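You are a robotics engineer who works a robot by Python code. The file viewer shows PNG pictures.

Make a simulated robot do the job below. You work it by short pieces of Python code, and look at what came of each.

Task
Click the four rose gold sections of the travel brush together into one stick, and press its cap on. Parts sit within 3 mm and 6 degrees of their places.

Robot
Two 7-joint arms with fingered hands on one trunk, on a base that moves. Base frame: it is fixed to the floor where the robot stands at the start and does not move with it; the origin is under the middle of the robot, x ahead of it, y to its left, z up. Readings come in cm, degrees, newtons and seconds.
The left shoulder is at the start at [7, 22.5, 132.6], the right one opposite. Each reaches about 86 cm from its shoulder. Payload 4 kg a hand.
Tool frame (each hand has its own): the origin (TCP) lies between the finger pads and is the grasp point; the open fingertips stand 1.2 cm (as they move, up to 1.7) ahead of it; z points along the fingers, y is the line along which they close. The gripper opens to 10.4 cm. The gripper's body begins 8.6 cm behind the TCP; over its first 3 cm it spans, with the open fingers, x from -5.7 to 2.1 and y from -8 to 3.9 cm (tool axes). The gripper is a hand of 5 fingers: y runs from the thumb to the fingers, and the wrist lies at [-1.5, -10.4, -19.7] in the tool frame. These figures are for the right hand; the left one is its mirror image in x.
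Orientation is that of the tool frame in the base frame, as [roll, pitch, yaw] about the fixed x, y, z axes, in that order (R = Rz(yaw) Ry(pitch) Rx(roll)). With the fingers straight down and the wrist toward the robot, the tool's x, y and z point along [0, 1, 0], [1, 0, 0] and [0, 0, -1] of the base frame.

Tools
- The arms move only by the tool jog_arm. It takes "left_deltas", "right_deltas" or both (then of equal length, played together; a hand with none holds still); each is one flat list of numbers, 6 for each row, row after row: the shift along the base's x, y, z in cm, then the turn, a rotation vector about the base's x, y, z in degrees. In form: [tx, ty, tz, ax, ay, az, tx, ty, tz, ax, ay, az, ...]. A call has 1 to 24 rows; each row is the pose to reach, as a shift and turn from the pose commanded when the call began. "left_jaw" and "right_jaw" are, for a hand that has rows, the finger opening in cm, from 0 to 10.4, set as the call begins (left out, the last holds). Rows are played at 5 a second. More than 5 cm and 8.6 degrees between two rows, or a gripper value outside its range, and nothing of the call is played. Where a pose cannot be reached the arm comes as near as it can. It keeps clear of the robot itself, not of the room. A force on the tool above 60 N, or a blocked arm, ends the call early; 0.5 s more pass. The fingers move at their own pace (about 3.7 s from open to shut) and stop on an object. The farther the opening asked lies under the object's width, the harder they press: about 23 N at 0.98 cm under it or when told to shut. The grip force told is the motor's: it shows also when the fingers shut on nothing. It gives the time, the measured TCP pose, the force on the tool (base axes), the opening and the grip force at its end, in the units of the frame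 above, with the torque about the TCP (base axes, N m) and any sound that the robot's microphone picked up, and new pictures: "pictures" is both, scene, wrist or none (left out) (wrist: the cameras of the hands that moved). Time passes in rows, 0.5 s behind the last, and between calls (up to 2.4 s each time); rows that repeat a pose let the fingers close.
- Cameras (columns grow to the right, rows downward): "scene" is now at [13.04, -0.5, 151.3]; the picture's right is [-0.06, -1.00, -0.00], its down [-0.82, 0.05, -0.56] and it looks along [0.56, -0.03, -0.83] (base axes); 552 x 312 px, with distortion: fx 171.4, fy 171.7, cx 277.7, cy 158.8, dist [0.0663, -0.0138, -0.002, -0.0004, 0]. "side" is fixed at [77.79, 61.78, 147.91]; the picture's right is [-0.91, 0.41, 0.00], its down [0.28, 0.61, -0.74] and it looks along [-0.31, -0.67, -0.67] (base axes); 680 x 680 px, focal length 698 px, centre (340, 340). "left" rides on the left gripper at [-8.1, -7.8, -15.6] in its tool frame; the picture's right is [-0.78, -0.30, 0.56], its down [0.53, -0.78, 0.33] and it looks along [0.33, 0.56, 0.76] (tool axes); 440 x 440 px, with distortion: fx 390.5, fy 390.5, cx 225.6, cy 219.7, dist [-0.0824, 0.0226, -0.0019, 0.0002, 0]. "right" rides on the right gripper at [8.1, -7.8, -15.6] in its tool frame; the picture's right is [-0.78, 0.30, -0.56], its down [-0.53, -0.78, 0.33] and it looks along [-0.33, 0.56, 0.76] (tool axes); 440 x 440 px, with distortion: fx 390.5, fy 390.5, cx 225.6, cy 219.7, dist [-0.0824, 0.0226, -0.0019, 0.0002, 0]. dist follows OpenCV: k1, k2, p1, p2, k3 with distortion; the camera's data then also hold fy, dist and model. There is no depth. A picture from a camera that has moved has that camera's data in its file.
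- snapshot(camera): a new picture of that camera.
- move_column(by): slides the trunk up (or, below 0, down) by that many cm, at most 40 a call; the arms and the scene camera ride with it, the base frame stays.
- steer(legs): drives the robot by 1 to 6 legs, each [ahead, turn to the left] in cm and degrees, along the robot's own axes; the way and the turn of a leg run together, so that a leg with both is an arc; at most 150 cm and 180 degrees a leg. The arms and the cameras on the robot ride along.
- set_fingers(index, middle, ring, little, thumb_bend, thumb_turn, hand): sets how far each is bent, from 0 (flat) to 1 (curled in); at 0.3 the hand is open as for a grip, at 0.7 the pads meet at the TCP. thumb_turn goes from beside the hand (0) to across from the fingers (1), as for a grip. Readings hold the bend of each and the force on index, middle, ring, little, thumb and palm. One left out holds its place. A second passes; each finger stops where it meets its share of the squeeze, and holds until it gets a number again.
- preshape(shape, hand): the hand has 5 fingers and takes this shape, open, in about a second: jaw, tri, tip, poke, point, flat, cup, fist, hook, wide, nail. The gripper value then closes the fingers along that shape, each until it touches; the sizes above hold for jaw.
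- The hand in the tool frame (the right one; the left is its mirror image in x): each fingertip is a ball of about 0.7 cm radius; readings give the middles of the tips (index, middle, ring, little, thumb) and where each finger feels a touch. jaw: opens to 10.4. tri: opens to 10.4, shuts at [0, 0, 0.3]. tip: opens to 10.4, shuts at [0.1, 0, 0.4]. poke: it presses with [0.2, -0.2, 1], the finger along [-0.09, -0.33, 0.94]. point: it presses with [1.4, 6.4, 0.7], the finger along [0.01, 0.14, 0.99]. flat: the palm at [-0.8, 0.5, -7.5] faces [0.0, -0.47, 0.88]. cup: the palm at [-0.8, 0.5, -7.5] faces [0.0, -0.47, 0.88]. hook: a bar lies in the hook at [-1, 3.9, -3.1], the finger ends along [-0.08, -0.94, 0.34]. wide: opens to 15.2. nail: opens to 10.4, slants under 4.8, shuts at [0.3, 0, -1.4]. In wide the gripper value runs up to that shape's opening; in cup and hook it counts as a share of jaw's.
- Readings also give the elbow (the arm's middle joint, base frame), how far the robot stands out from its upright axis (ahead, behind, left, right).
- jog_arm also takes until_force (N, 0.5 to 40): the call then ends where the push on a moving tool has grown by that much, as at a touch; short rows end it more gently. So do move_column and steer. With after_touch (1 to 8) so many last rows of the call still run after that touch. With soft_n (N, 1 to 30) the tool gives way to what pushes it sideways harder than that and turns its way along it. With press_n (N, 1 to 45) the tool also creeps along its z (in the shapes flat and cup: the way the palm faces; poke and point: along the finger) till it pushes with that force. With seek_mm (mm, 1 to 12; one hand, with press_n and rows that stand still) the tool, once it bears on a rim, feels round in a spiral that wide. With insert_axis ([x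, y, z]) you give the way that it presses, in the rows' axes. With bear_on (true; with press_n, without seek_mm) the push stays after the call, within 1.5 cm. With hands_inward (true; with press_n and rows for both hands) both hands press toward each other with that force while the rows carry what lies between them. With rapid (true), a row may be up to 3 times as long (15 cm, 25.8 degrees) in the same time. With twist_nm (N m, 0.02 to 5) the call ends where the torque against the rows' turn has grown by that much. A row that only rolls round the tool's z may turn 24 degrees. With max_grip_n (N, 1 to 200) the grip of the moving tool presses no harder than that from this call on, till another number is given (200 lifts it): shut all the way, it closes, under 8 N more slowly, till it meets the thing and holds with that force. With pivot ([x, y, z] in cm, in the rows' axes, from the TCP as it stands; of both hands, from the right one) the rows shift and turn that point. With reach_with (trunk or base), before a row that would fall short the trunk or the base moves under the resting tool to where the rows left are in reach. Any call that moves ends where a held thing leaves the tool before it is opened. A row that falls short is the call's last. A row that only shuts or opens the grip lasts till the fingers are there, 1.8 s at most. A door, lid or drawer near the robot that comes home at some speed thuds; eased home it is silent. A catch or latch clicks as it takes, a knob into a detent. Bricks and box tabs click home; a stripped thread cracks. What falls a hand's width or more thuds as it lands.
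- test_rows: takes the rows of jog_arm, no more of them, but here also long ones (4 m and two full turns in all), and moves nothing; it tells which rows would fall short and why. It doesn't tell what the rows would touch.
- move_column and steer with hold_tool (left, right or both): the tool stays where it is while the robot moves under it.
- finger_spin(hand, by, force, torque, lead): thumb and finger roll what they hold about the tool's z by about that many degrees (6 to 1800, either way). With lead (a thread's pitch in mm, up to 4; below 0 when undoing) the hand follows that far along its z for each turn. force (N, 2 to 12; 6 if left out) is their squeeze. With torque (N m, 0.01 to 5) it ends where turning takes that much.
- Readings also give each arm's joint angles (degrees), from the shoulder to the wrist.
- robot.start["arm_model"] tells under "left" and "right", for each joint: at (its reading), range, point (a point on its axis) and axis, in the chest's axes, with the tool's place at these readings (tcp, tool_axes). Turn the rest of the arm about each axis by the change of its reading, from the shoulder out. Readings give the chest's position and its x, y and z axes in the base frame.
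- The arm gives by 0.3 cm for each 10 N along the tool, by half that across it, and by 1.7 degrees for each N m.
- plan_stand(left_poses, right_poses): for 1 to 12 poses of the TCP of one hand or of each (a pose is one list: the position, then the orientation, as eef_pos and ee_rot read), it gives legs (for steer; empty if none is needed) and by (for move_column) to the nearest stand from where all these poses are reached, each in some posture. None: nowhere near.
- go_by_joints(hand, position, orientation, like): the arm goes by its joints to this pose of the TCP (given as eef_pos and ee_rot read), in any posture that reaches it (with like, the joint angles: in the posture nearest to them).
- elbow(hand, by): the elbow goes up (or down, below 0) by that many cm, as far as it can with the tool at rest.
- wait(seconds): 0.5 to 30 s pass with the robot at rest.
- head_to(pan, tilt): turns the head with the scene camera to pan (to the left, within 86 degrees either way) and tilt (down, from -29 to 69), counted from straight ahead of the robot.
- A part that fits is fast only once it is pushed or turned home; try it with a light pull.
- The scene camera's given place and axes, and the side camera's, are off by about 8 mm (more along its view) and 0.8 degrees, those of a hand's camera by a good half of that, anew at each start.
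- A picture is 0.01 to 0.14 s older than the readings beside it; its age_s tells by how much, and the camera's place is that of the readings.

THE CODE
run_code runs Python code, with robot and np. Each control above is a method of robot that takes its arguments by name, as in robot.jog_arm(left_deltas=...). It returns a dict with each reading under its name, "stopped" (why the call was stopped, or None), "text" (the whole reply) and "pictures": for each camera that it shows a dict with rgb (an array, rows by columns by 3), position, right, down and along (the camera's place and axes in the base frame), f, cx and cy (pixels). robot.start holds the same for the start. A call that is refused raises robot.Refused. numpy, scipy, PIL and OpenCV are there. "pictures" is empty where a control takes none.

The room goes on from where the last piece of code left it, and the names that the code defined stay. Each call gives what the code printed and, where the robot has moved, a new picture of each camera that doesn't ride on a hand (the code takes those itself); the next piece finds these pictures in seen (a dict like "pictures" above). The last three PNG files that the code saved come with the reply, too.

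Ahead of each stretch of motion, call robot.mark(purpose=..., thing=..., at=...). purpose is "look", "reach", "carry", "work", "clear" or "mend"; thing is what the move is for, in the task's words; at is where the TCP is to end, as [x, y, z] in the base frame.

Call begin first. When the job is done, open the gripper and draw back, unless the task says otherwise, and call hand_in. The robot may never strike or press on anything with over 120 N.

Request:
begin()

```text
The code runs in /workdir/runs/start0.
time: 0.0
left_eef_pos: [52.93, 13.25, 102.61]
left_ee_rot: [179.9, 0.0, 90.0]
left_ft_force: [0.0, -0.9, -0.6]
left_wrist_torque: [0.0, 0.0, 0.02]
left_gripper_width: 10.39
left_finger_force: 0.1
left_shape: jaw
left_bend: [0.3, 0.3, 0.3, 0.3, 0.3, 0.97]
left_finger forces: [0.0, 0.0, 0.0, 0.0, 0.1, 0.0]
left_fingertips: [[-0.63, 5.8, 0.3], [1.13, 5.93, 0.42], [2.76, 6.05, 0.01], [4.31, 5.74, -2.01], [0.02, -5.9, 0.22]]
left_joint angles: [23.4, 11.1, -23.1, 115.1, 4.6, -98.2, 25.7]
left_elbow: [21.45, 27.88, 103.76]
right_eef_pos: [39.32, -26.98, 104.64]
right_ee_rot: [179.9, 0.0, 89.9]
right_ft_force: [0.4, -0.2, -0.5]
right_wrist_torque: [0.0, -0.03, -0.03]
right_gripper_width: 10.37
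right_finger_force: 0.1
right_shape: jaw
right_bend: [0.3, 0.3, 0.3, 0.3, 0.3, 0.97]
right_finger forces: [0.0, 0.1, 0.0, 0.0, 0.1, 0.0]
right_fingertips: [[0.6, 5.79, 0.26], [-1.02, 5.94, 0.37], [-2.8, 5.9, -0.03], [-4.33, 5.64, -1.93], [-0.02, -5.94, 0.21]]
right_joint angles: [-2.5, 33.1, 2.8, 143.2, 27.2, -98.6, 24.7]
right_elbow: [7.47, -40.4, 104.59]
trunk travel left (down, up): [-82.1, 11.9]
robot x, y, heading: [-0.12, -0.14, -0.2]
stands out: [60.5, 27.0, 34.6, 48.1]
chest position: [0.03, -0.08, 132.67]
chest axes: [[1.0, 0.0, -0.0001], [0.0, 1.0, 0.0001], [0.0001, -0.0001, 1.0]]
head pan, tilt: [-3.4, 55.7]
at 0 s; pictures: scene, side
```

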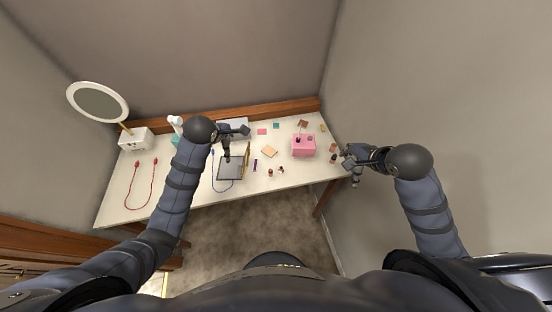

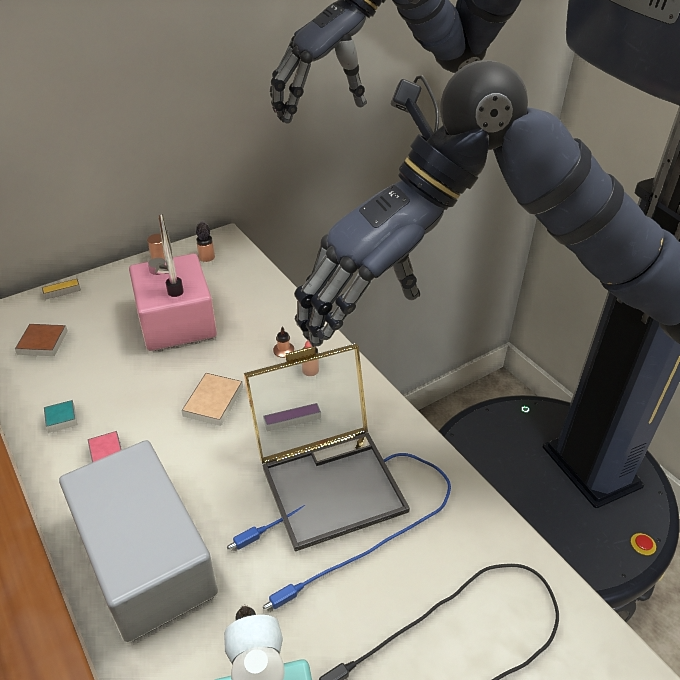

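```python
from PIL import Image
import cv2
print(robot.start.keys())
P=robot.start['pictures']
for k,v in P.items():
    print(k,{a:b for a,b in v.items() if a!='rgb'})
def crop(p,box,s,name):
    im=Image.fromarray(p['rgb'] if isinstance(p,dict) else p).crop(box)
    im=im.resize((int(im.width*s),int(im.height*s)),Image.BICUBIC); im.save(name)
crop(P['side'],(110,190,350,400),4.5,'a.png')
crop(P['scene'],(230,100,380,200),7,'b.png')
```

```text
dict_keys(['stopped', 'text', 'time', 'left_eef_pos', 'left_ee_rot', 'left_ft_force', 'left_wrist_torque', 'left_gripper_width', 'left_finger_force', 'left_shape', 'left_bend', 'left_finger forces', 'left_fingertips', 'left_joint angles', 'left_elbow', 'right_eef_pos', 'right_ee_rot', 'right_ft_force', 'right_wrist_torque', 'right_gripper_width', 'right_finger_force', 'right_shape', 'right_bend', 'right_finger forces', 'right_fingertips', 'right_joint angles', 'right_elbow', 'trunk travel left (down, up)', 'robot x, y, heading', 'stands out', 'chest position', 'chest axes', 'head pan, tilt', 'pictures', 'arm_model'])
scene {'position': array([ 13.04,  -0.5 , 151.3 ]), 'right': array([-5.970e-02, -9.982e-01, -1.000e-04]), 'down': array([-0.8249,  0.0494, -0.5631]), 'along': array([ 0.5621, -0.0336, -0.8264]), 'f': 171.4, 'cx': 277.7, 'cy': 158.8, 'fy': 171.7, 'dist': array([ 0.0663, -0.0138, -0.002 , -0.0004,  0.    ]), 'model': 'radial', 'age_s': 0.032}
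right {'position': array([ 31.47, -18.88, 120.31]), 'right': array([ 0.2962, -0.7754,  0.5578]), 'down': array([-0.7771, -0.5351, -0.3312]), 'along': array([ 0.5552, -0.3353, -0.7611]), 'f': 390.5, 'cx': 225.6, 'cy': 219.7, 'fy': 390.5, 'dist': array([-0.0824,  0.0226, -0.0019,  0.0002,  0.    ]), 'model': 'radial', 'age_s': 0.039}
left {'position': array([ 45.19,   5.15, 118.35]), 'right': array([-0.296 , -0.7766, -0.5561]), 'down': array([-0.7776,  0.534 , -0.3319]), 'along': array([ 0.5548,  0.3342, -0.762 ]), 'f': 390.5, 'cx': 225.6, 'cy': 219.7, 'fy': 390.5, 'dist': array([-0.0824,  0.0226, -0.0019,  0.0002,  0.    ]), 'model': 'radial', 'age_s': 0.037}
side {'position': array([ 77.79,  61.78, 147.91]), 'right': array([-0.91  ,  0.4147,  0.    ]), 'down': array([ 0.2792,  0.6126, -0.7394]), 'along': array([-0.3066, -0.6729, -0.6732]), 'f': 697.9, 'cx': 340.0, 'cy': 340.0, 'age_s': 0.034}
at 0 s; pictures: a.png, b.png
```

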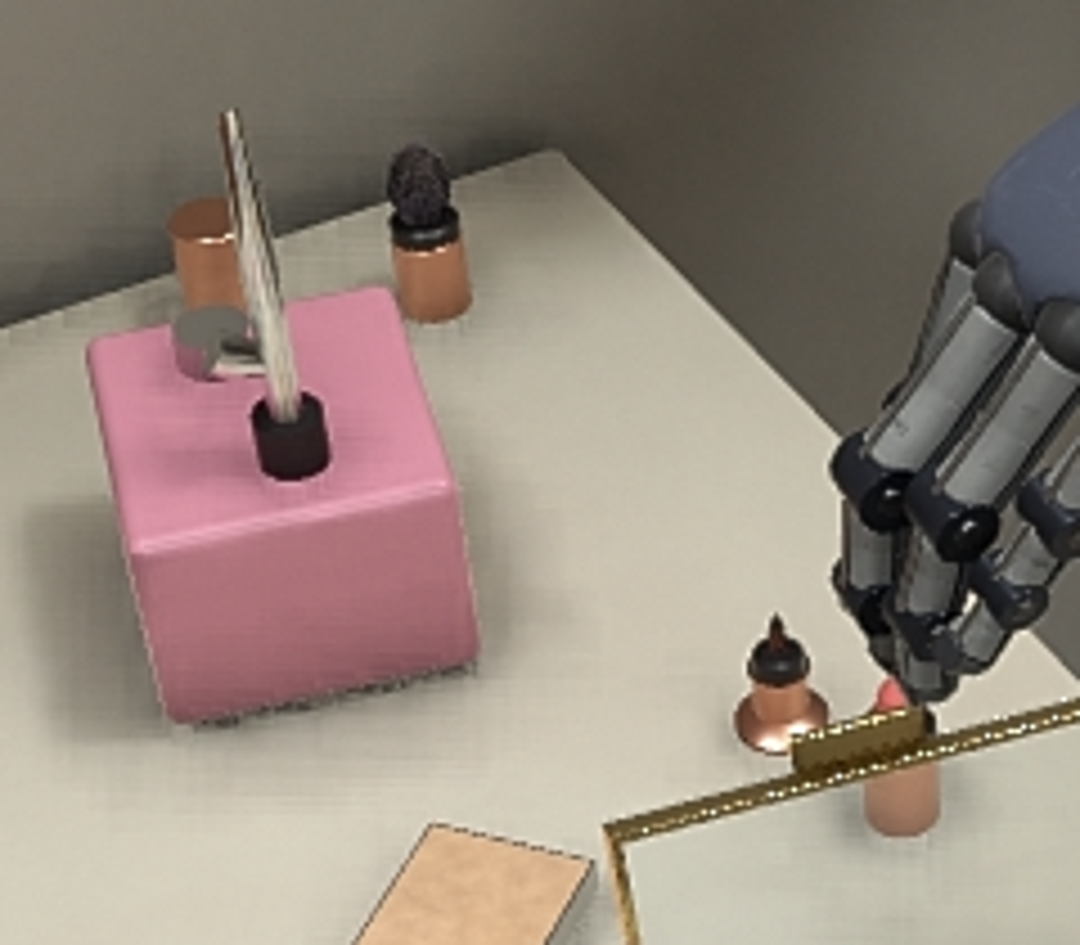

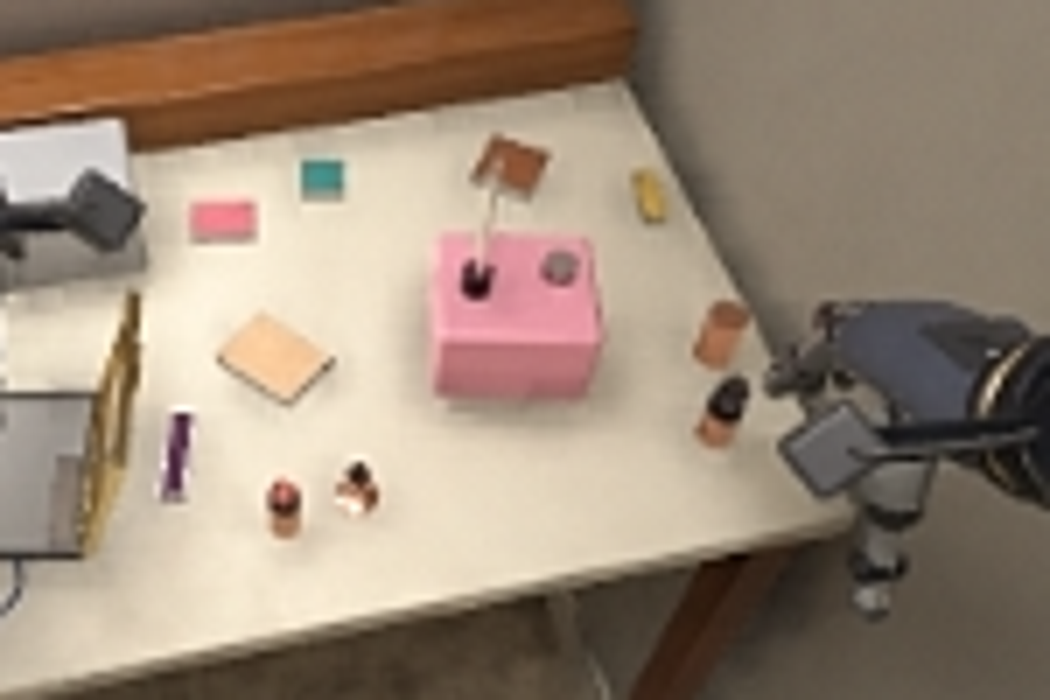

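```python
Image.fromarray(np.hstack([P['left']['rgb'],P['right']['rgb']])).resize((1760,880),Image.BICUBIC).save('a.png')
crop(P['scene'],(80,90,260,240),6,'b.png')
crop(P['side'],(170,540,370,680),5,'c.png')
```

```text
at 0 s; pictures: a.png, b.png, c.png
```

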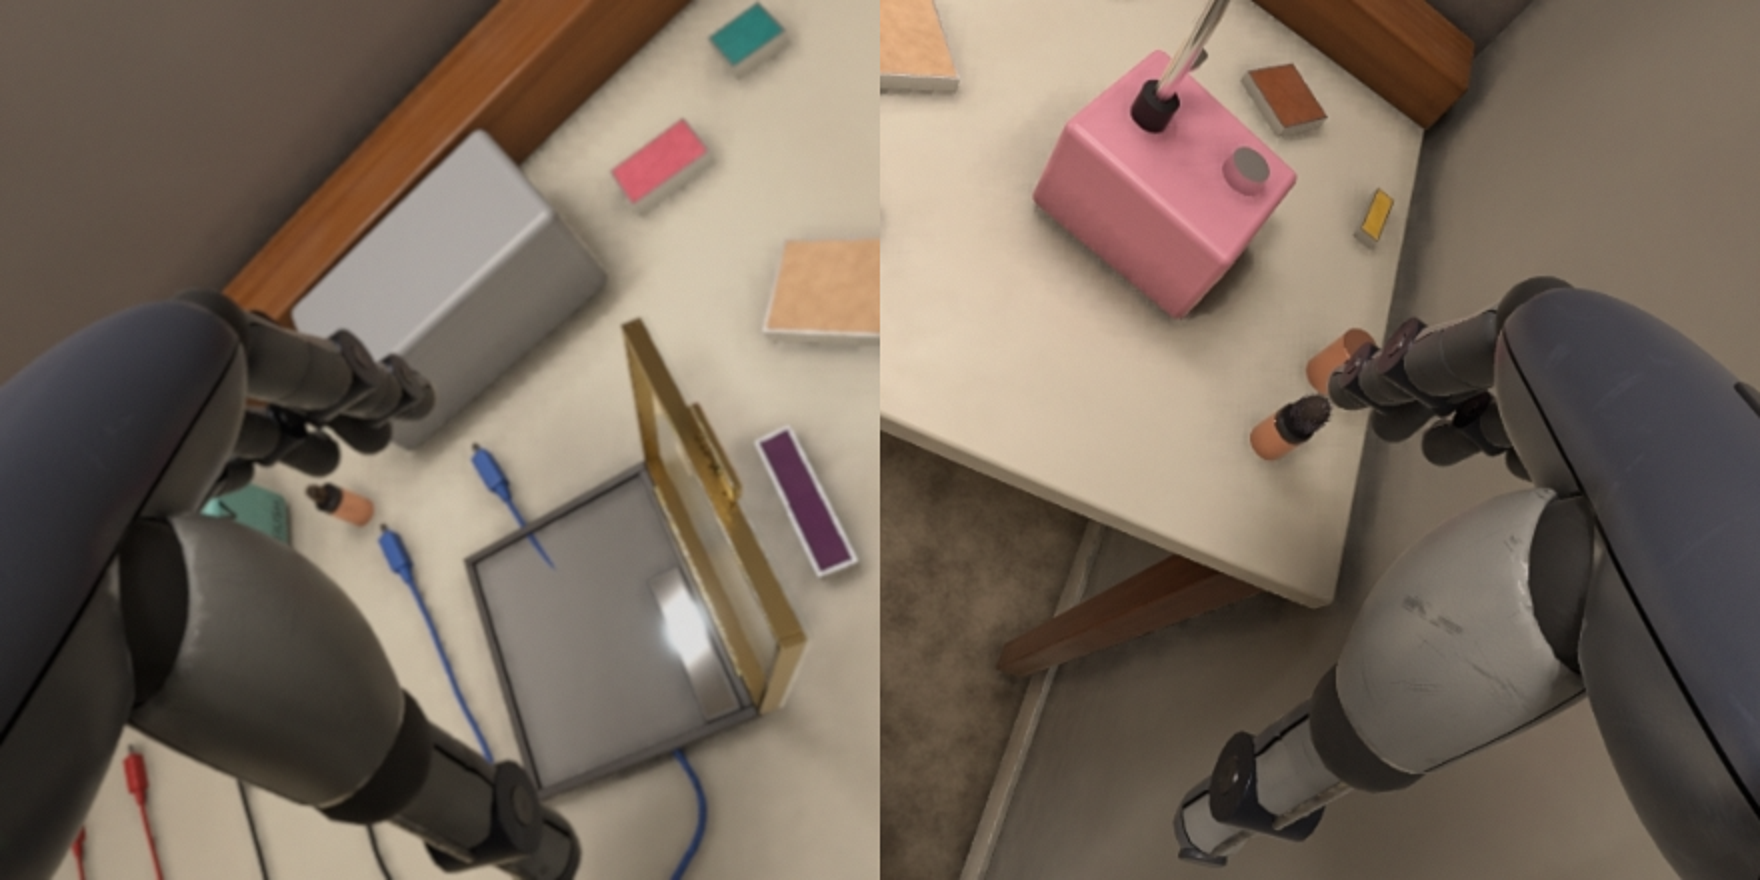

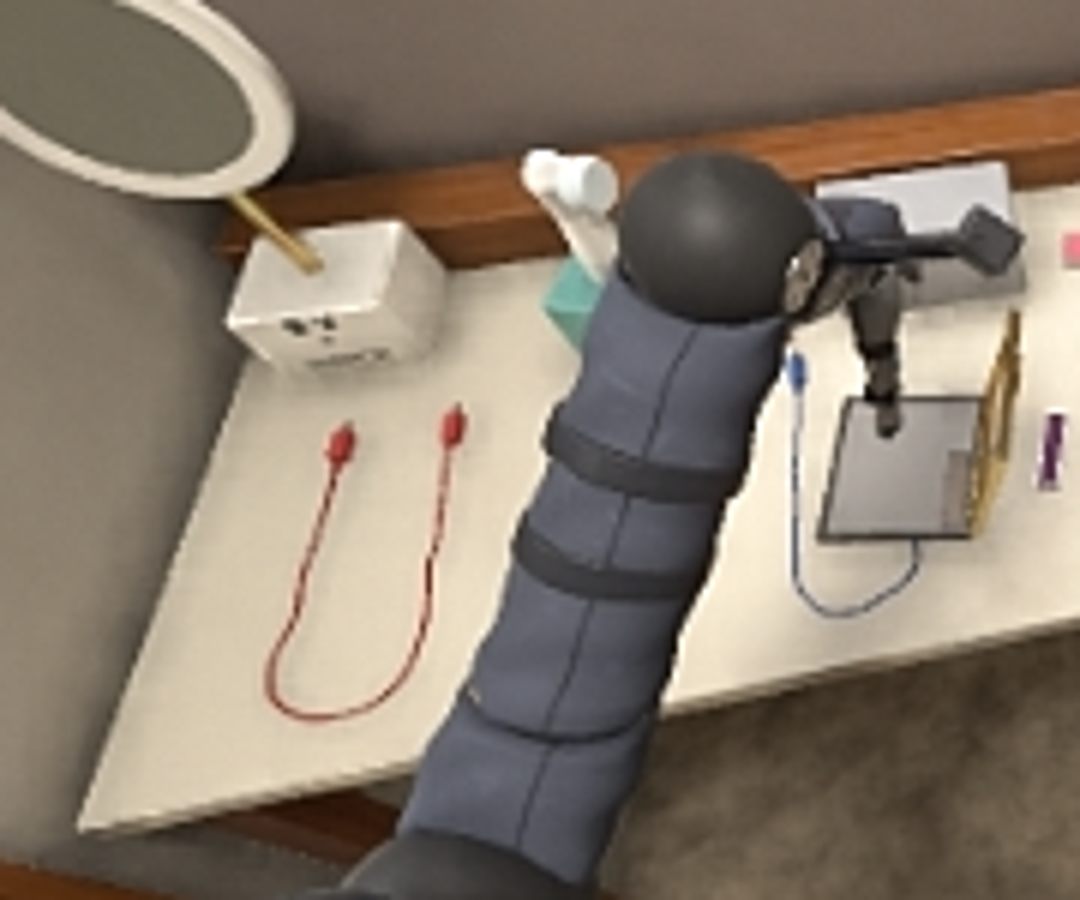

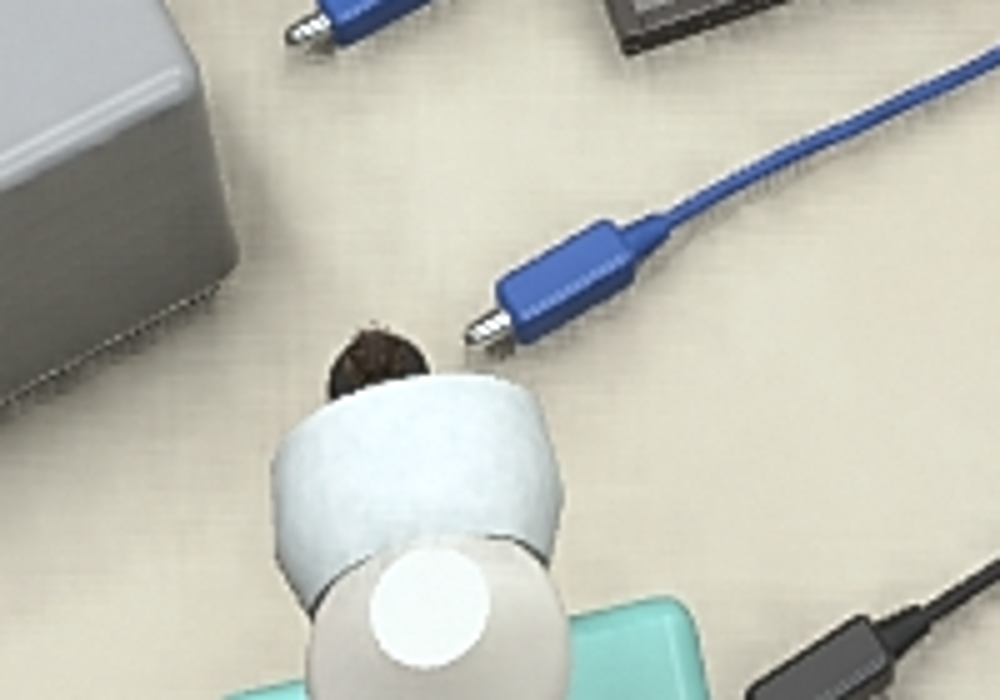

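```python
from scipy.spatial.transform import Rotation as Rot
from scipy.optimize import least_squares
np.set_printoptions(precision=2,suppress=True,linewidth=160)
def snap(c,n=4):
    ps=[robot.snapshot(camera=c)['pictures'][c] for i in range(n)]
    p=dict(ps[-1]); p['rgb']=np.mean([q['rgb'].astype(float) for q in ps],0).round().astype(np.uint8); return p
def KD(p):
    return np.array([[p['f'],0,p['cx']],[0,p.get('fy',p['f']),p['cy']],[0,0,1.]]), np.array(p.get('dist',np.zeros(5)),float)
def RC(p):
    M=np.array([p['right'],p['down'],p['along']]).T
    u,s,v=np.linalg.svd(M); return u@v
def ray(p,uv):
    K,D=KD(p); x=cv2.undistortPoints(np.array([[uv]],float),K,D)[0,0]
    d=RC(p)@np.array([x[0],x[1],1]); return np.array(p['position'],float),d/np.linalg.norm(d)
def proj(p,X):
    K,D=KD(p); X=np.atleast_2d(X).astype(float); c=(X-p['position'])@RC(p)
    return cv2.projectPoints(c,np.zeros(3),np.zeros(3),K,D)[0][:,0]
def onz(p,uv,z):
    o,d=ray(p,uv); return o+d*(z-o[2])/d[2]
def tri(*obs):
    A=np.zeros((3,3));b=np.zeros(3);rs=[ray(p,uv) for p,uv in obs]
    for o,d in rs:
        M=np.eye(3)-np.outer(d,d);A+=M;b+=M@o
    X=np.linalg.solve(A,b); return X,[round(float(np.linalg.norm(np.cross(X-o,d))),2) for o,d in rs]
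def gridcrop(p,box,s,name=None,step=10,pts=None):
    from PIL import ImageDraw
    im=Image.fromarray(p['rgb']).crop(box); im=im.resize((int(im.width*s),int(im.height*s)),Image.BICUBIC)
    d=ImageDraw.Draw(im)
    for x in range(-(-box[0]//step)*step,box[2],step):
        X=(x-box[0]+.5)*s; d.line([X,0,X,8],fill=(0,255,255)); d.text((X+2,8),str(x),fill=(0,255,255))
        for y in range(-(-box[1]//step)*step,box[3],step):
            Y=(y-box[1]+.5)*s; d.ellipse([X-1,Y-1,X+1,Y+1],fill=(0,255,255))
    for y in range(-(-box[1]//step)*step,box[3],step):
        Y=(y-box[1]+.5)*s; d.line([0,Y,8,Y],fill=(0,255,255)); d.text((10,Y-5),str(y),fill=(0,255,255))
    if pts is not None:
        for u,v in pts:
            X=(u-box[0]+.5)*s;Y=(v-box[1]+.5)*s; d.ellipse([X-1,Y-1,X+1,Y+1],fill=(0,255,0))
    if name: im.save(name)
    return im
S0={c:snap(c,6) for c in ['scene','side','left','right']}
gridcrop(S0['side'],(130,200,250,290),9,'a.png')
gridcrop(S0['side'],(255,310,345,390),10,'b.png')
gridcrop(S0['right'],(170,150,270,250),9,'c.png')
```

```text
at 0 s; pictures: a.png, b.png, c.png
```

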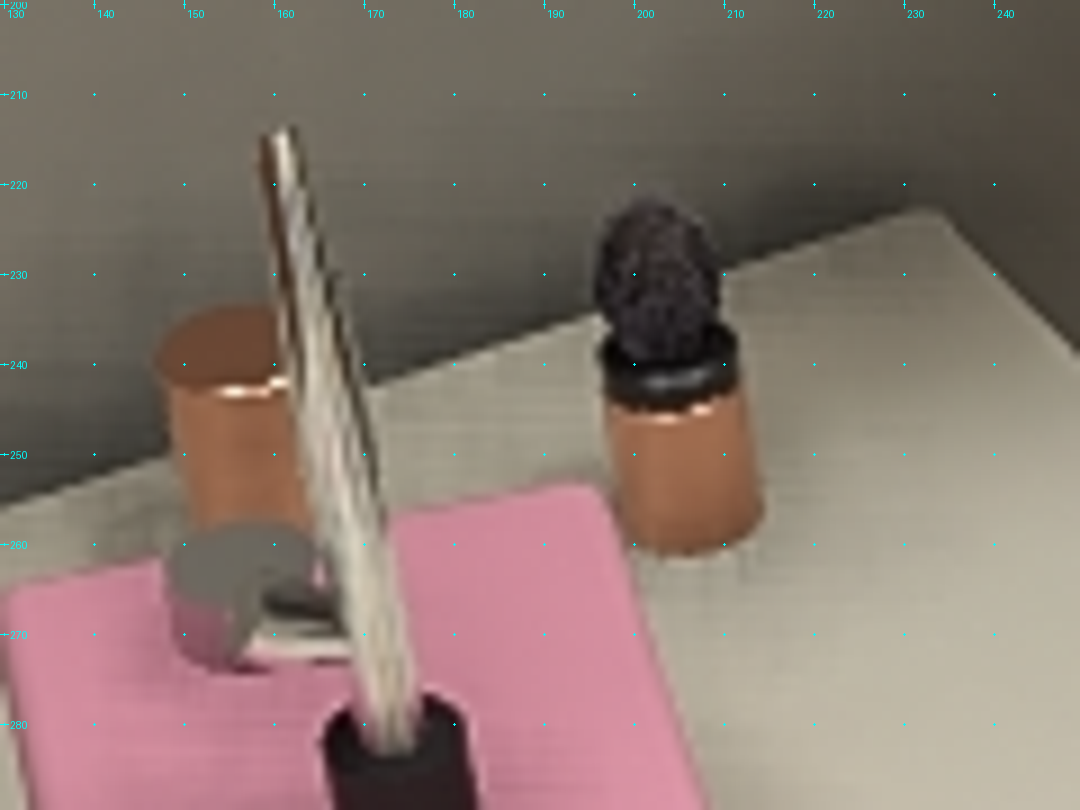

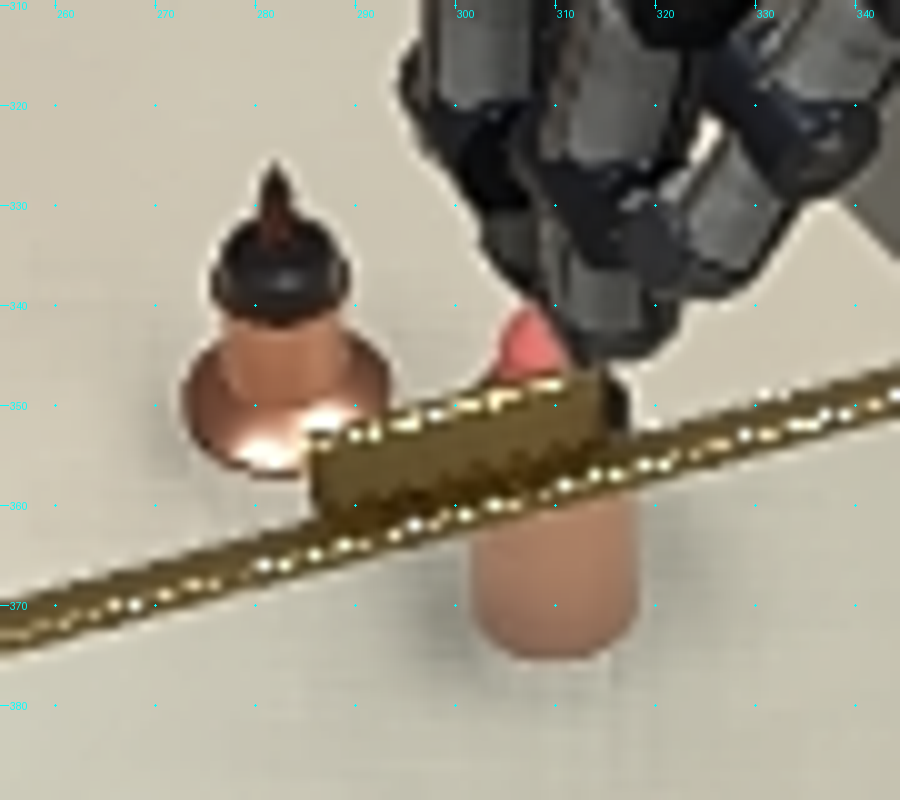

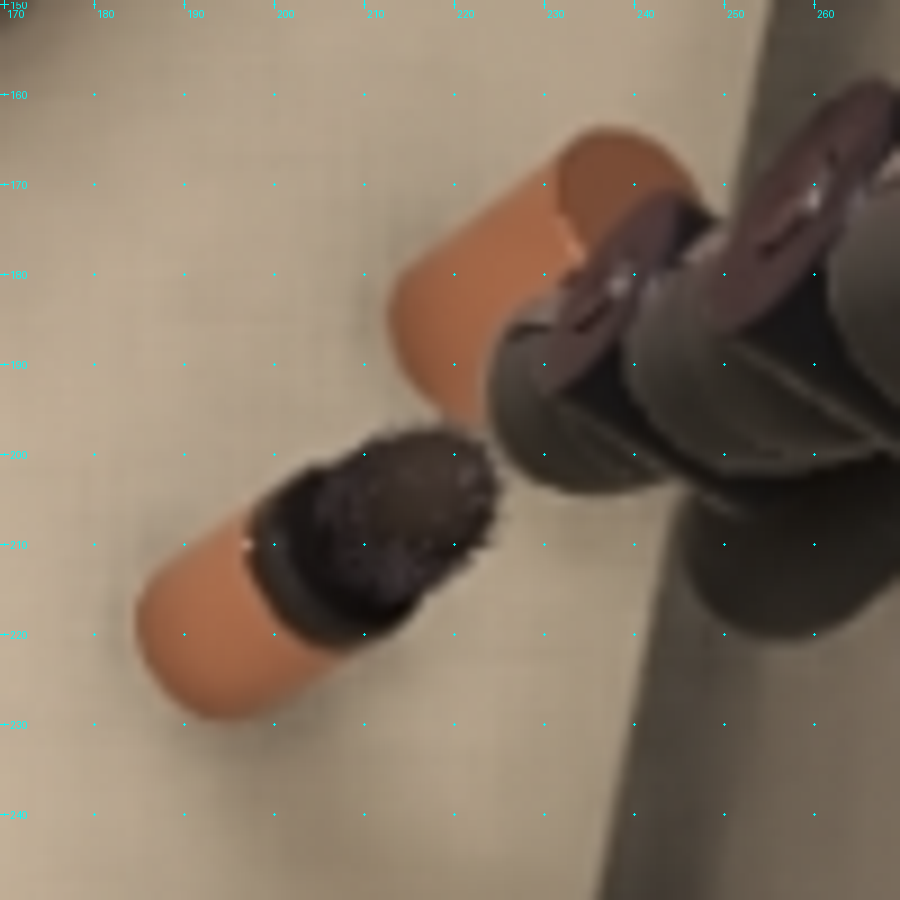

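```python
gridcrop(S0['left'],(130,215,220,290),11,'a.png')
gridcrop(S0['scene'],(245,110,355,190),10,'b.png')
gridcrop(S0['side'],(0,200,450,680),2.4,'c.png',step=50)
```

```text
at 0 s; pictures: a.png, b.png, c.png
```

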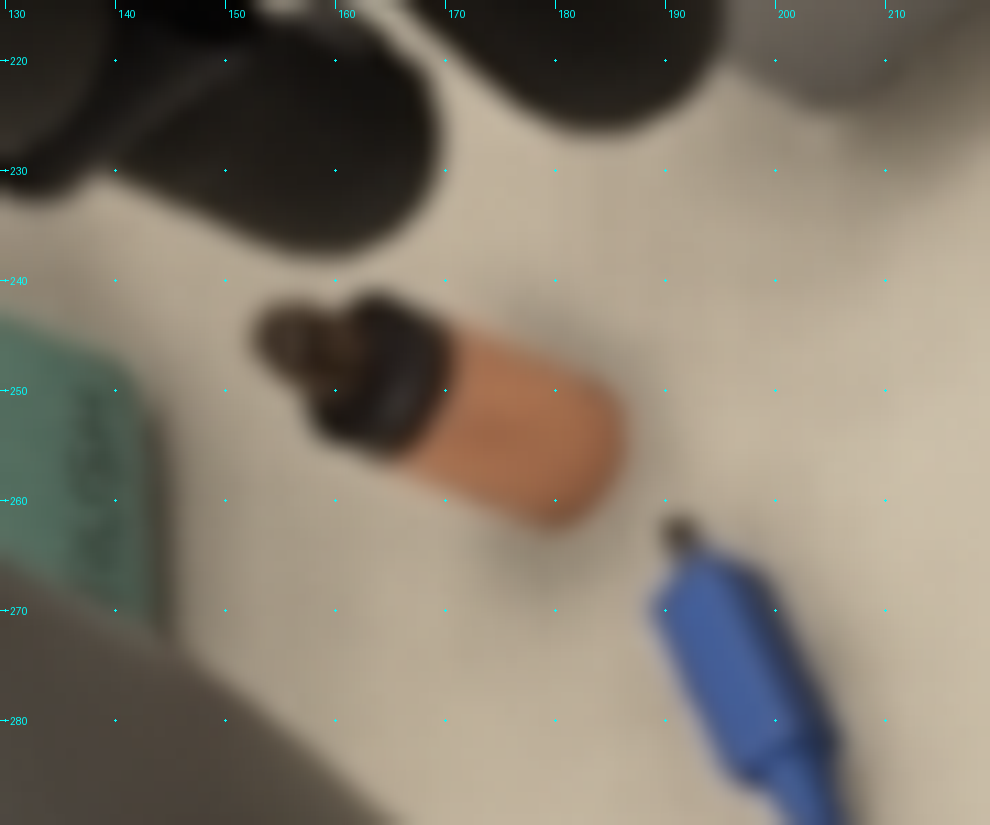

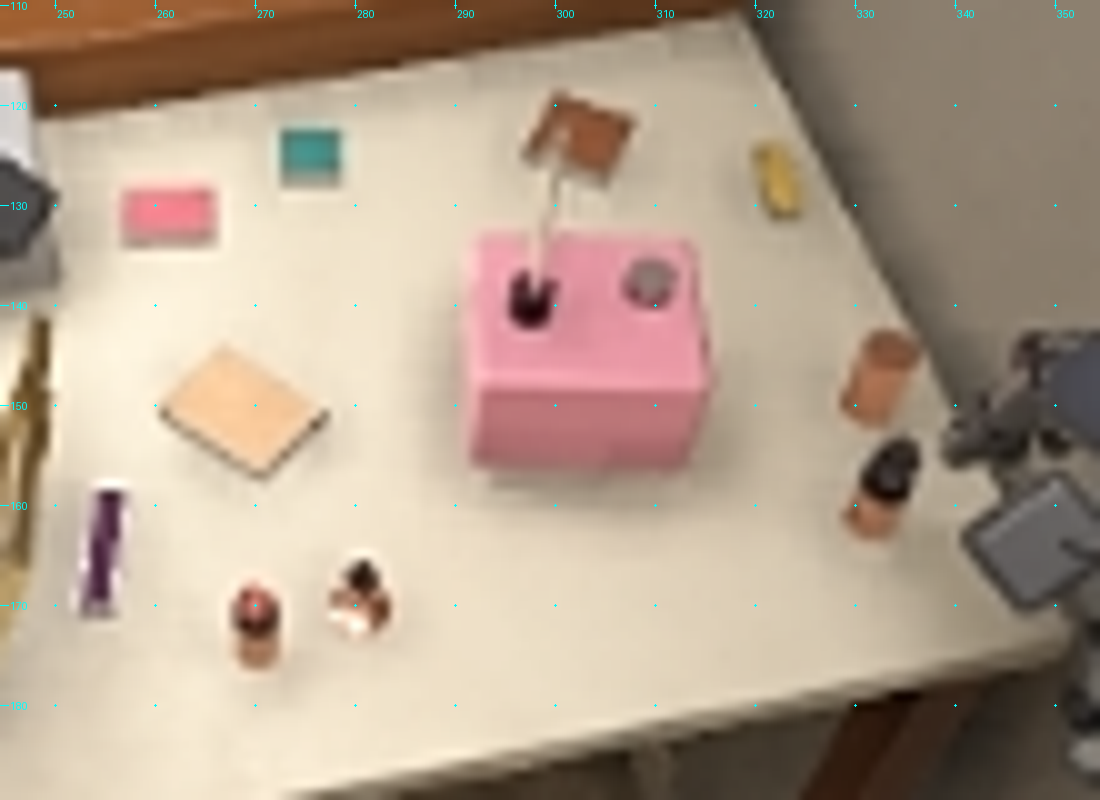

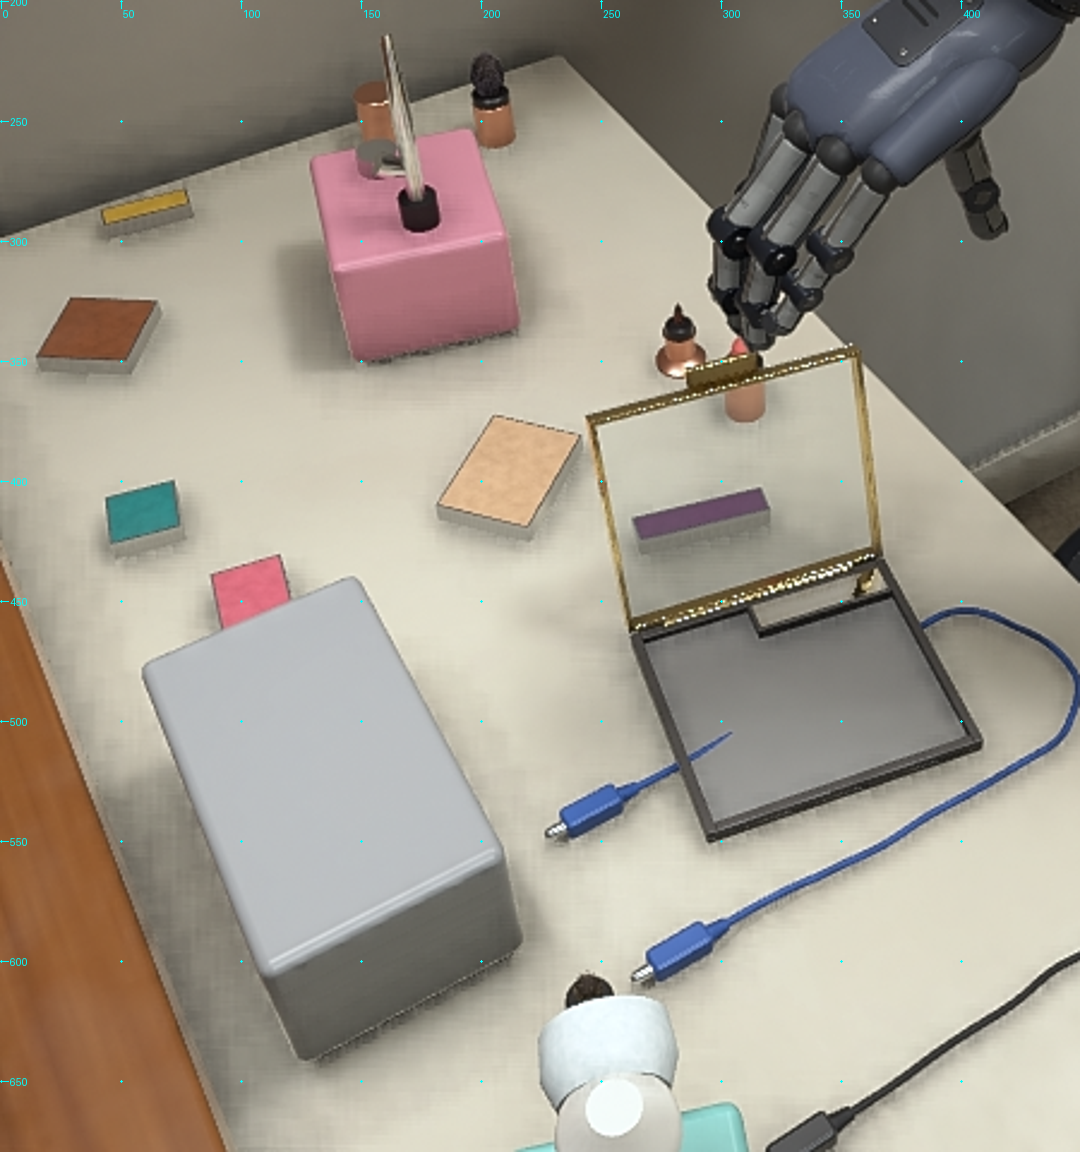

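```python
gridcrop(S0['left'],(120,0,440,420),3,'a.png',step=20)
gridcrop(S0['right'],(0,0,300,320),3.6,'b.png',step=20)
gridcrop(S0['scene'],(150,100,265,200),9,'c.png',step=10)
```

```text
at 0 s; pictures: a.png, b.png, c.png
```

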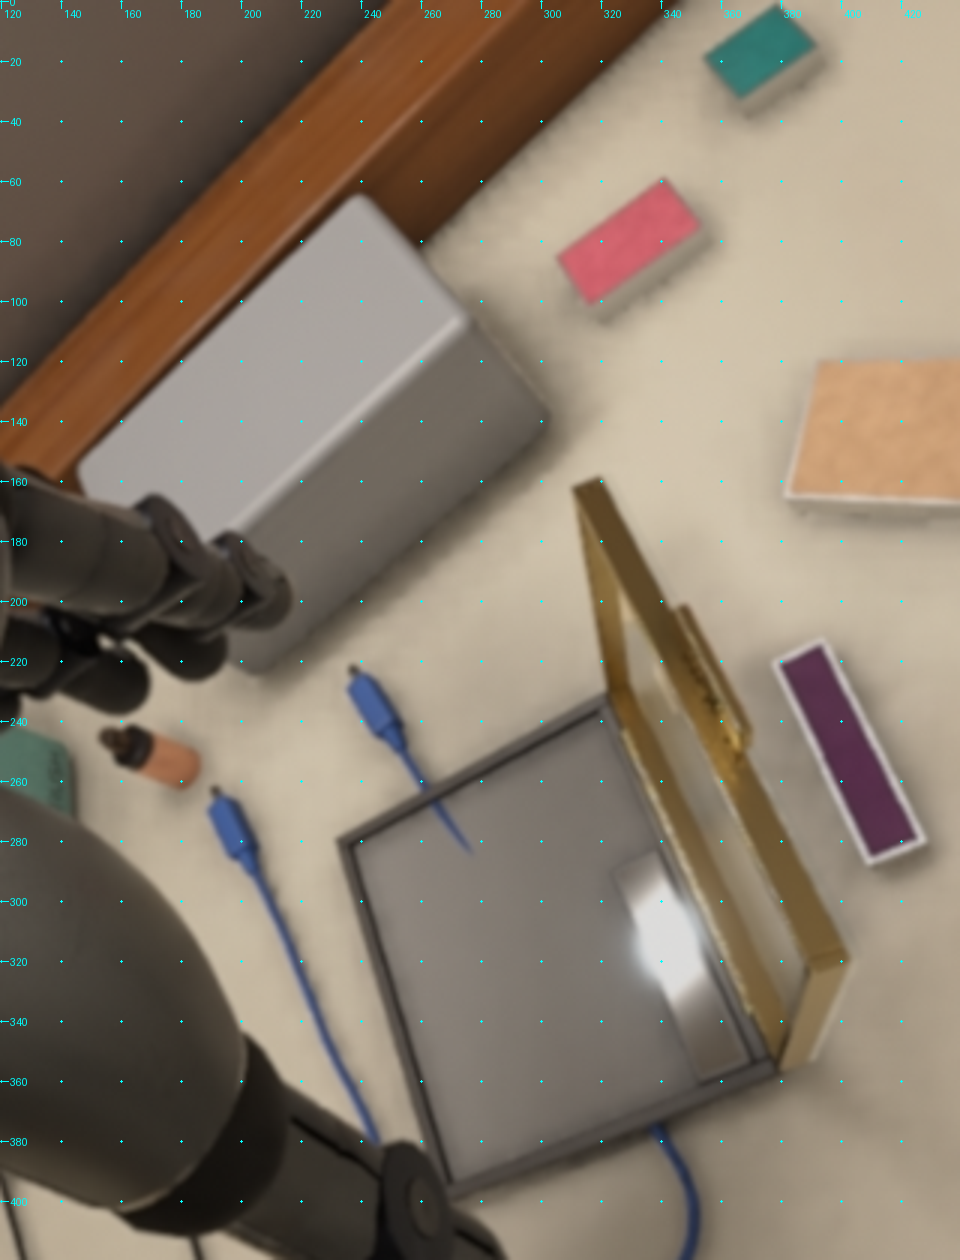

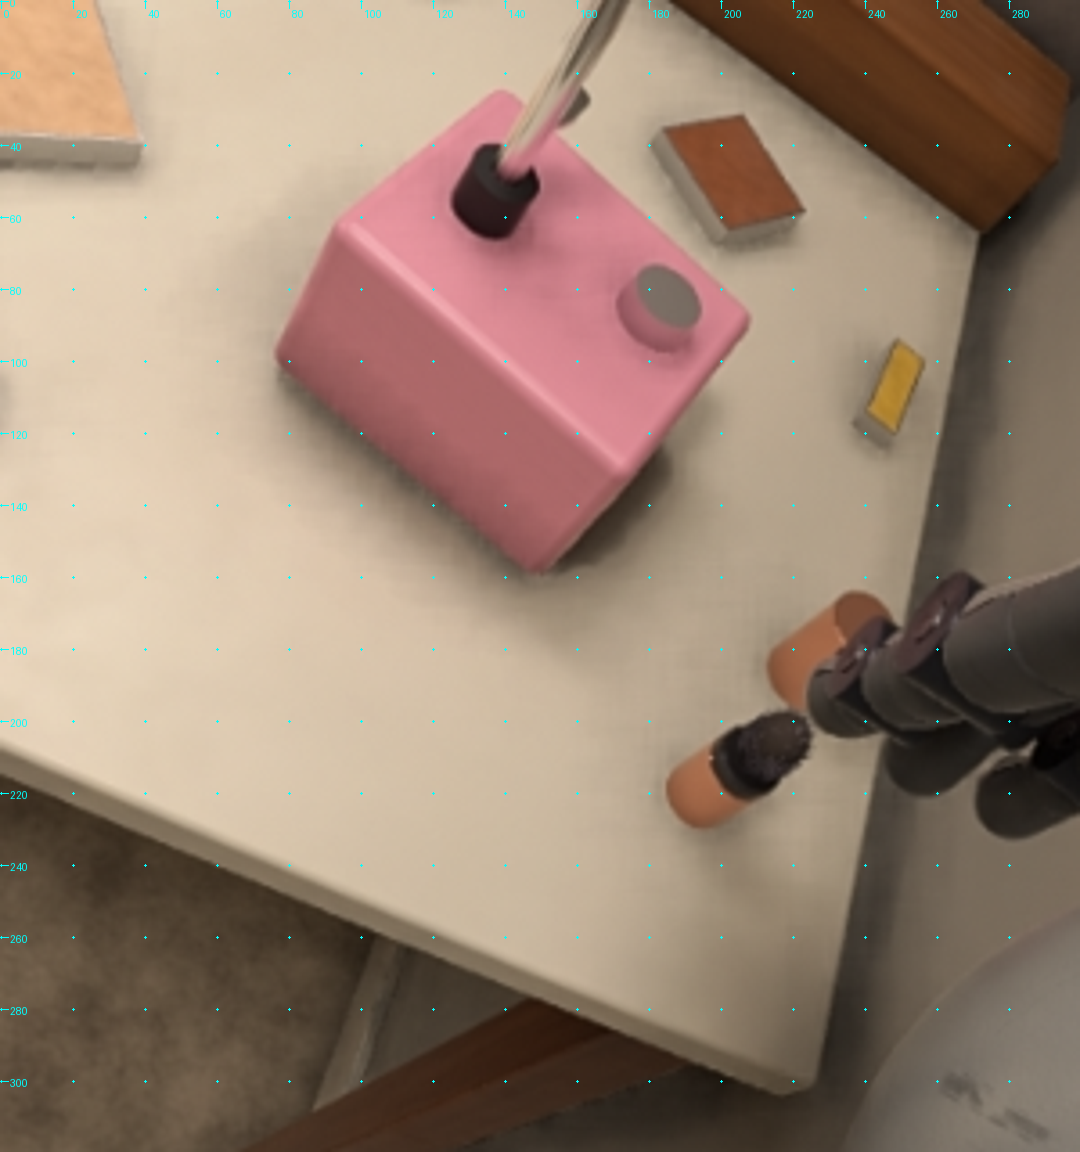

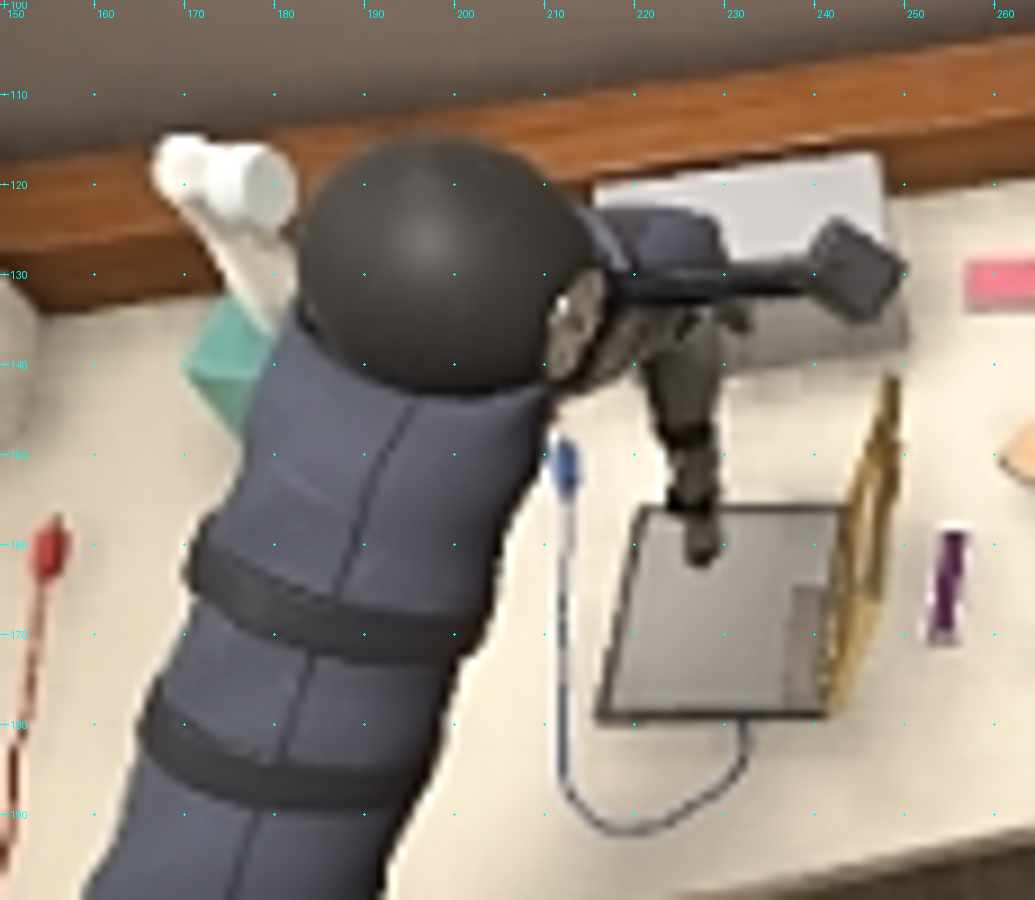

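```python
def s_(x,y): return (x/2.4-.5, 200+y/2.4-.5)
def l_(x,y): return (120+x/3-.5, y/3-.5)
def r_(x,y): return (x/3.6-.5, y/3.6-.5)
def c_(x,y): return (245+x/10-.5,110+y/10-.5)
def c2(x,y): return (150+x/9-.5,100+y/9-.5)
def mid(*a): return tuple(np.mean(a,0))
LM={
'teal':dict(side=mid(s_(105,498),s_(175,481),s_(180,526),s_(110,544)),left=mid(l_(704,58),l_(778,3),l_(817,43),l_(741,100)),scene=c_(311,150)),
'pinkpan':dict(left=mid(l_(557,258),l_(664,178),l_(701,224),l_(592,305)),scene=c_(169,210)),
'pinkpanA':dict(left=l_(664,178),side=s_(211,575)),
'pinkpanB':dict(left=l_(701,224),side=s_(281,555)),
'purple':dict(side=mid(s_(632,518),s_(762,488),s_(769,507),s_(639,539)),left=mid(l_(773,662),l_(823,639),l_(926,842),l_(870,865)),scene=c_(104,547)),
'brown':dict(side=mid(s_(70,297),s_(159,301),s_(128,360),s_(37,357)),right=mid(r_(663,128),r_(744,114),r_(805,211),r_(727,230)),scene=c_(581,133)),
'yellow':dict(side=mid(s_(101,210),s_(186,189),s_(189,202),s_(105,224)),right=mid(r_(897,339),r_(925,359),r_(895,433),r_(866,412)),scene=c_(778,178)),
'peachA':dict(side=s_(437,506),left=l_(817,360),scene=c_(225,345)),
'peachB':dict(side=s_(529,527),left=l_(785,496),scene=c_(160,409)),
'peachD':dict(side=s_(494,415),right=r_(141,140),scene=c_(329,412)),
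'peachC':dict(side=s_(582,435),scene=c_(262,477)),
'knob':dict(side=(156.2,262.3),right=r_(668,296),scene=c_(651,279)),
'palA':dict(side=s_(709,836),left=l_(337,838),scene=c2(637,507)),
'palB':dict(side=s_(983,741),left=l_(447,1200),scene=c2(595,720)),
'plug1':dict(side=s_(679,951),left=l_(229,825),scene=c2(565,465)),
'plug2':dict(side=s_(591,811),left=l_(372,703)),
'cord':dict(side=s_(731,732),left=l_(472,854)),
'corner':dict(side=(233.3,222.3),right=r_(812,1088)),
'powtop':dict(side=(202.5,229.5),right=(215,206.5),scene=c_(893,465)),
'captop':dict(side=(156,238.2),right=(239.5,173),scene=c_(890,350)),
'foot':dict(side=(283,349.2),scene=c_(360,607)),
'pinktip':dict(side=(307.3,343.5),scene=c_(255,600)),
}
cams=['scene','side','left','right']
def corr(p,d):
    q=dict(p); R=RC(p); q['position']=np.array(p['position'])+R@d[:3]
    R2=R@Rot.from_rotvec(np.radians(d[3:6])).as_matrix()
    q['right'],q['down'],q['along']=R2.T; return q
names=list(LM)
X0=np.array([tri(*[(S0[c],uv) for c,uv in LM[n].items()])[0] for n in names])
for n,X in zip(names,X0): print(n,X,tri(*[(S0[c],uv) for c,uv in LM[n].items()])[1])
sig={'scene':[.45,.45,.7,.5,.5,.5],'side':[.45,.45,.7,.5,.5,.5],'left':[.27,.27,.4,.3,.3,.3],'right':[.27,.27,.4,.3,.3,.3]}
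pans=['teal','pinkpan','pinkpanA','pinkpanB','purple','brown','yellow','peachA','peachB','peachC','peachD']
def res(v):
    r=[];Q={c:corr(S0[c],v[6*i:6*i+6]) for i,c in enumerate(cams)}
    X=v[25:].reshape(-1,3)
    for i,c in enumerate(cams): r+=list(v[6*i:6*i+6]/sig[c])
    for n,x in zip(names,X):
        for c,uv in LM[n].items(): r+=list((proj(Q[c],x)[0]-uv)/.5)
        if n in pans: r.append((x[2]-v[24])/.05)
    return np.array(r)
sol=least_squares(res,np.r_[np.zeros(24),76,X0.ravel()],loss='soft_l1')
v=sol.x; D={c:v[6*i:6*i+6] for i,c in enumerate(cams)}; print(D,v[24],sol.cost)
LX=dict(zip(names,v[25:].reshape(-1,3)))
Q0={c:corr(S0[c],D[c]) for c in cams}
for n in names: print(n,LX[n],{c:(proj(Q0[c],LX[n])[0]-uv).round(1).tolist() for c,uv in LM[n].items()})
```

```text
teal [84.65 -5.24 81.95] [1.22, 1.24, 1.83]
pinkpan [64.73  3.38 97.65] [0.2, 0.2]
pinkpanA [82.92 -0.92 81.13] [0.38, 0.38]
pinkpanB [79.44 -0.77 81.25] [0.3, 0.3]
purple [58.2   6.52 81.87] [1.06, 0.86, 1.32]
brown [ 85.36 -20.93  81.56] [1.27, 1.09, 1.89]
yellow [ 81.1  -31.62  81.58] [1.39, 1.21, 2.01]
peachA [70.69  0.32 81.77] [1.03, 0.91, 1.49]
peachB [66.73  3.76 81.78] [1.04, 0.81, 1.47]
peachD [66.27 -4.79 81.5 ] [1.14, 0.61, 1.43]
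peachC [62.26 -0.66 82.31] [1.18, 1.18]
knob [ 67.65 -20.81  89.09] [1.29, 0.97, 1.78]
palA [64.89 23.96 81.13] [0.97, 0.49, 1.28]
palB [51.38 24.47 81.2 ] [0.86, 0.46, 1.0]
plug1 [68.07 28.42 81.08] [0.94, 0.4, 1.19]
plug2 [69.56 19.87 80.91] [0.37, 0.37]
cord [62.01 18.48 80.66] [0.5, 0.5]
corner [ 50.98 -41.09  80.07] [0.68, 0.68]
powtop [ 58.18 -31.34  85.72] [1.35, 1.2, 1.87]
captop [ 65.42 -33.04  85.06] [1.28, 1.17, 1.76]
foot [54.98 -4.99 81.49] [1.12, 1.12]
pinktip [53.11 -0.16 85.87] [1.19, 1.19]
{'scene': array([ 0.45, -0.14, -1.86, -0.  ,  1.02,  0.5 ]), 'side': array([ 0.01, -0.05,  0.46, -0.2 ,  0.63, -0.01]), 'left': array([-0.06,  0.06,  0.46, -0.08, -0.07, -0.06]), 'right': array([-0.03, -0.02, -0.05,  0.  , -0.03, -0.18])} 81.54058922590497 16.01426201701869
teal [84.5  -6.06 81.53] {'side': [0.2, -0.1], 'left': [-0.2, -0.2], 'scene': [0.2, 0.1]}
pinkpan [80.34  2.33 81.54] {'left': [-0.0, -0.0], 'scene': [0.1, 0.1]}
pinkpanA [82.02 -0.24 81.54] {'left': [0.0, -0.4], 'side': [0.3, 0.3]}
pinkpanB [78.63 -0.12 81.57] {'left': [0.3, 0.7], 'side': [-0.5, 0.1]}
purple [57.93  6.1  81.52] {'side': [1.0, -0.2], 'left': [-0.2, -0.5], 'scene': [0.0, 0.3]}
brown [ 84.68 -21.8   81.54] {'side': [-0.1, -0.1], 'right': [-0.1, 0.0], 'scene': [0.0, 0.2]}
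yellow [ 80.42 -32.55  81.54] {'side': [0.0, 0.1], 'right': [0.0, -0.0], 'scene': [0.1, 0.0]}
peachA [70.46 -0.18 81.53] {'side': [-0.2, -0.4], 'left': [-0.1, 0.2], 'scene': [-0.3, 0.0]}
peachB [66.56  3.3  81.55] {'side': [-0.3, 0.0], 'left': [0.2, 0.3], 'scene': [-0.2, -0.2]}
peachD [65.77 -5.36 81.54] {'side': [-0.1, -0.1], 'right': [-0.1, 0.1], 'scene': [-0.4, -0.2]}
peachC [61.83 -1.86 81.54] {'side': [0.0, -0.0], 'scene': [0.0, -0.1]}
knob [ 67.01 -21.59  89.14] {'side': [0.1, 0.1], 'right': [0.0, -0.0], 'scene': [0.2, -0.2]}
palA [64.75 23.55 81.13] {'side': [-0.2, -0.0], 'left': [-0.0, 0.3], 'scene': [0.0, -0.2]}
palB [51.26 24.24 81.02] {'side': [-0.2, -0.0], 'left': [-0.0, 0.2], 'scene': [-0.0, 0.1]}
plug1 [67.91 28.02 81.11] {'side': [0.0, -0.0], 'left': [0.0, -0.0], 'scene': [-0.2, -0.0]}
plug2 [69.07 20.15 81.08] {'side': [-0.1, -0.0], 'left': [-0.0, 0.2]}
cord [61.61 18.8  80.81] {'side': [0.6, 0.1], 'left': [0.0, -0.6]}
corner [ 50.29 -40.39  80.23] {'side': [-0.2, -0.1], 'right': [-0.1, 0.1]}
powtop [ 57.53 -32.28  85.55] {'side': [0.2, 0.2], 'right': [0.1, -0.1], 'scene': [0.5, -0.1]}
captop [ 64.71 -33.89  84.92] {'side': [0.1, 0.1], 'right': [0.2, -0.1], 'scene': [-0.1, 0.4]}
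foot [54.38 -6.23 80.59] {'side': [0.0, 0.0], 'scene': [0.0, -0.0]}
pinktip [52.65 -1.27 85.18] {'side': [0.1, 0.1], 'scene': [0.3, -0.5]}
at 0 s; pictures: none, as the robot has not moved
```

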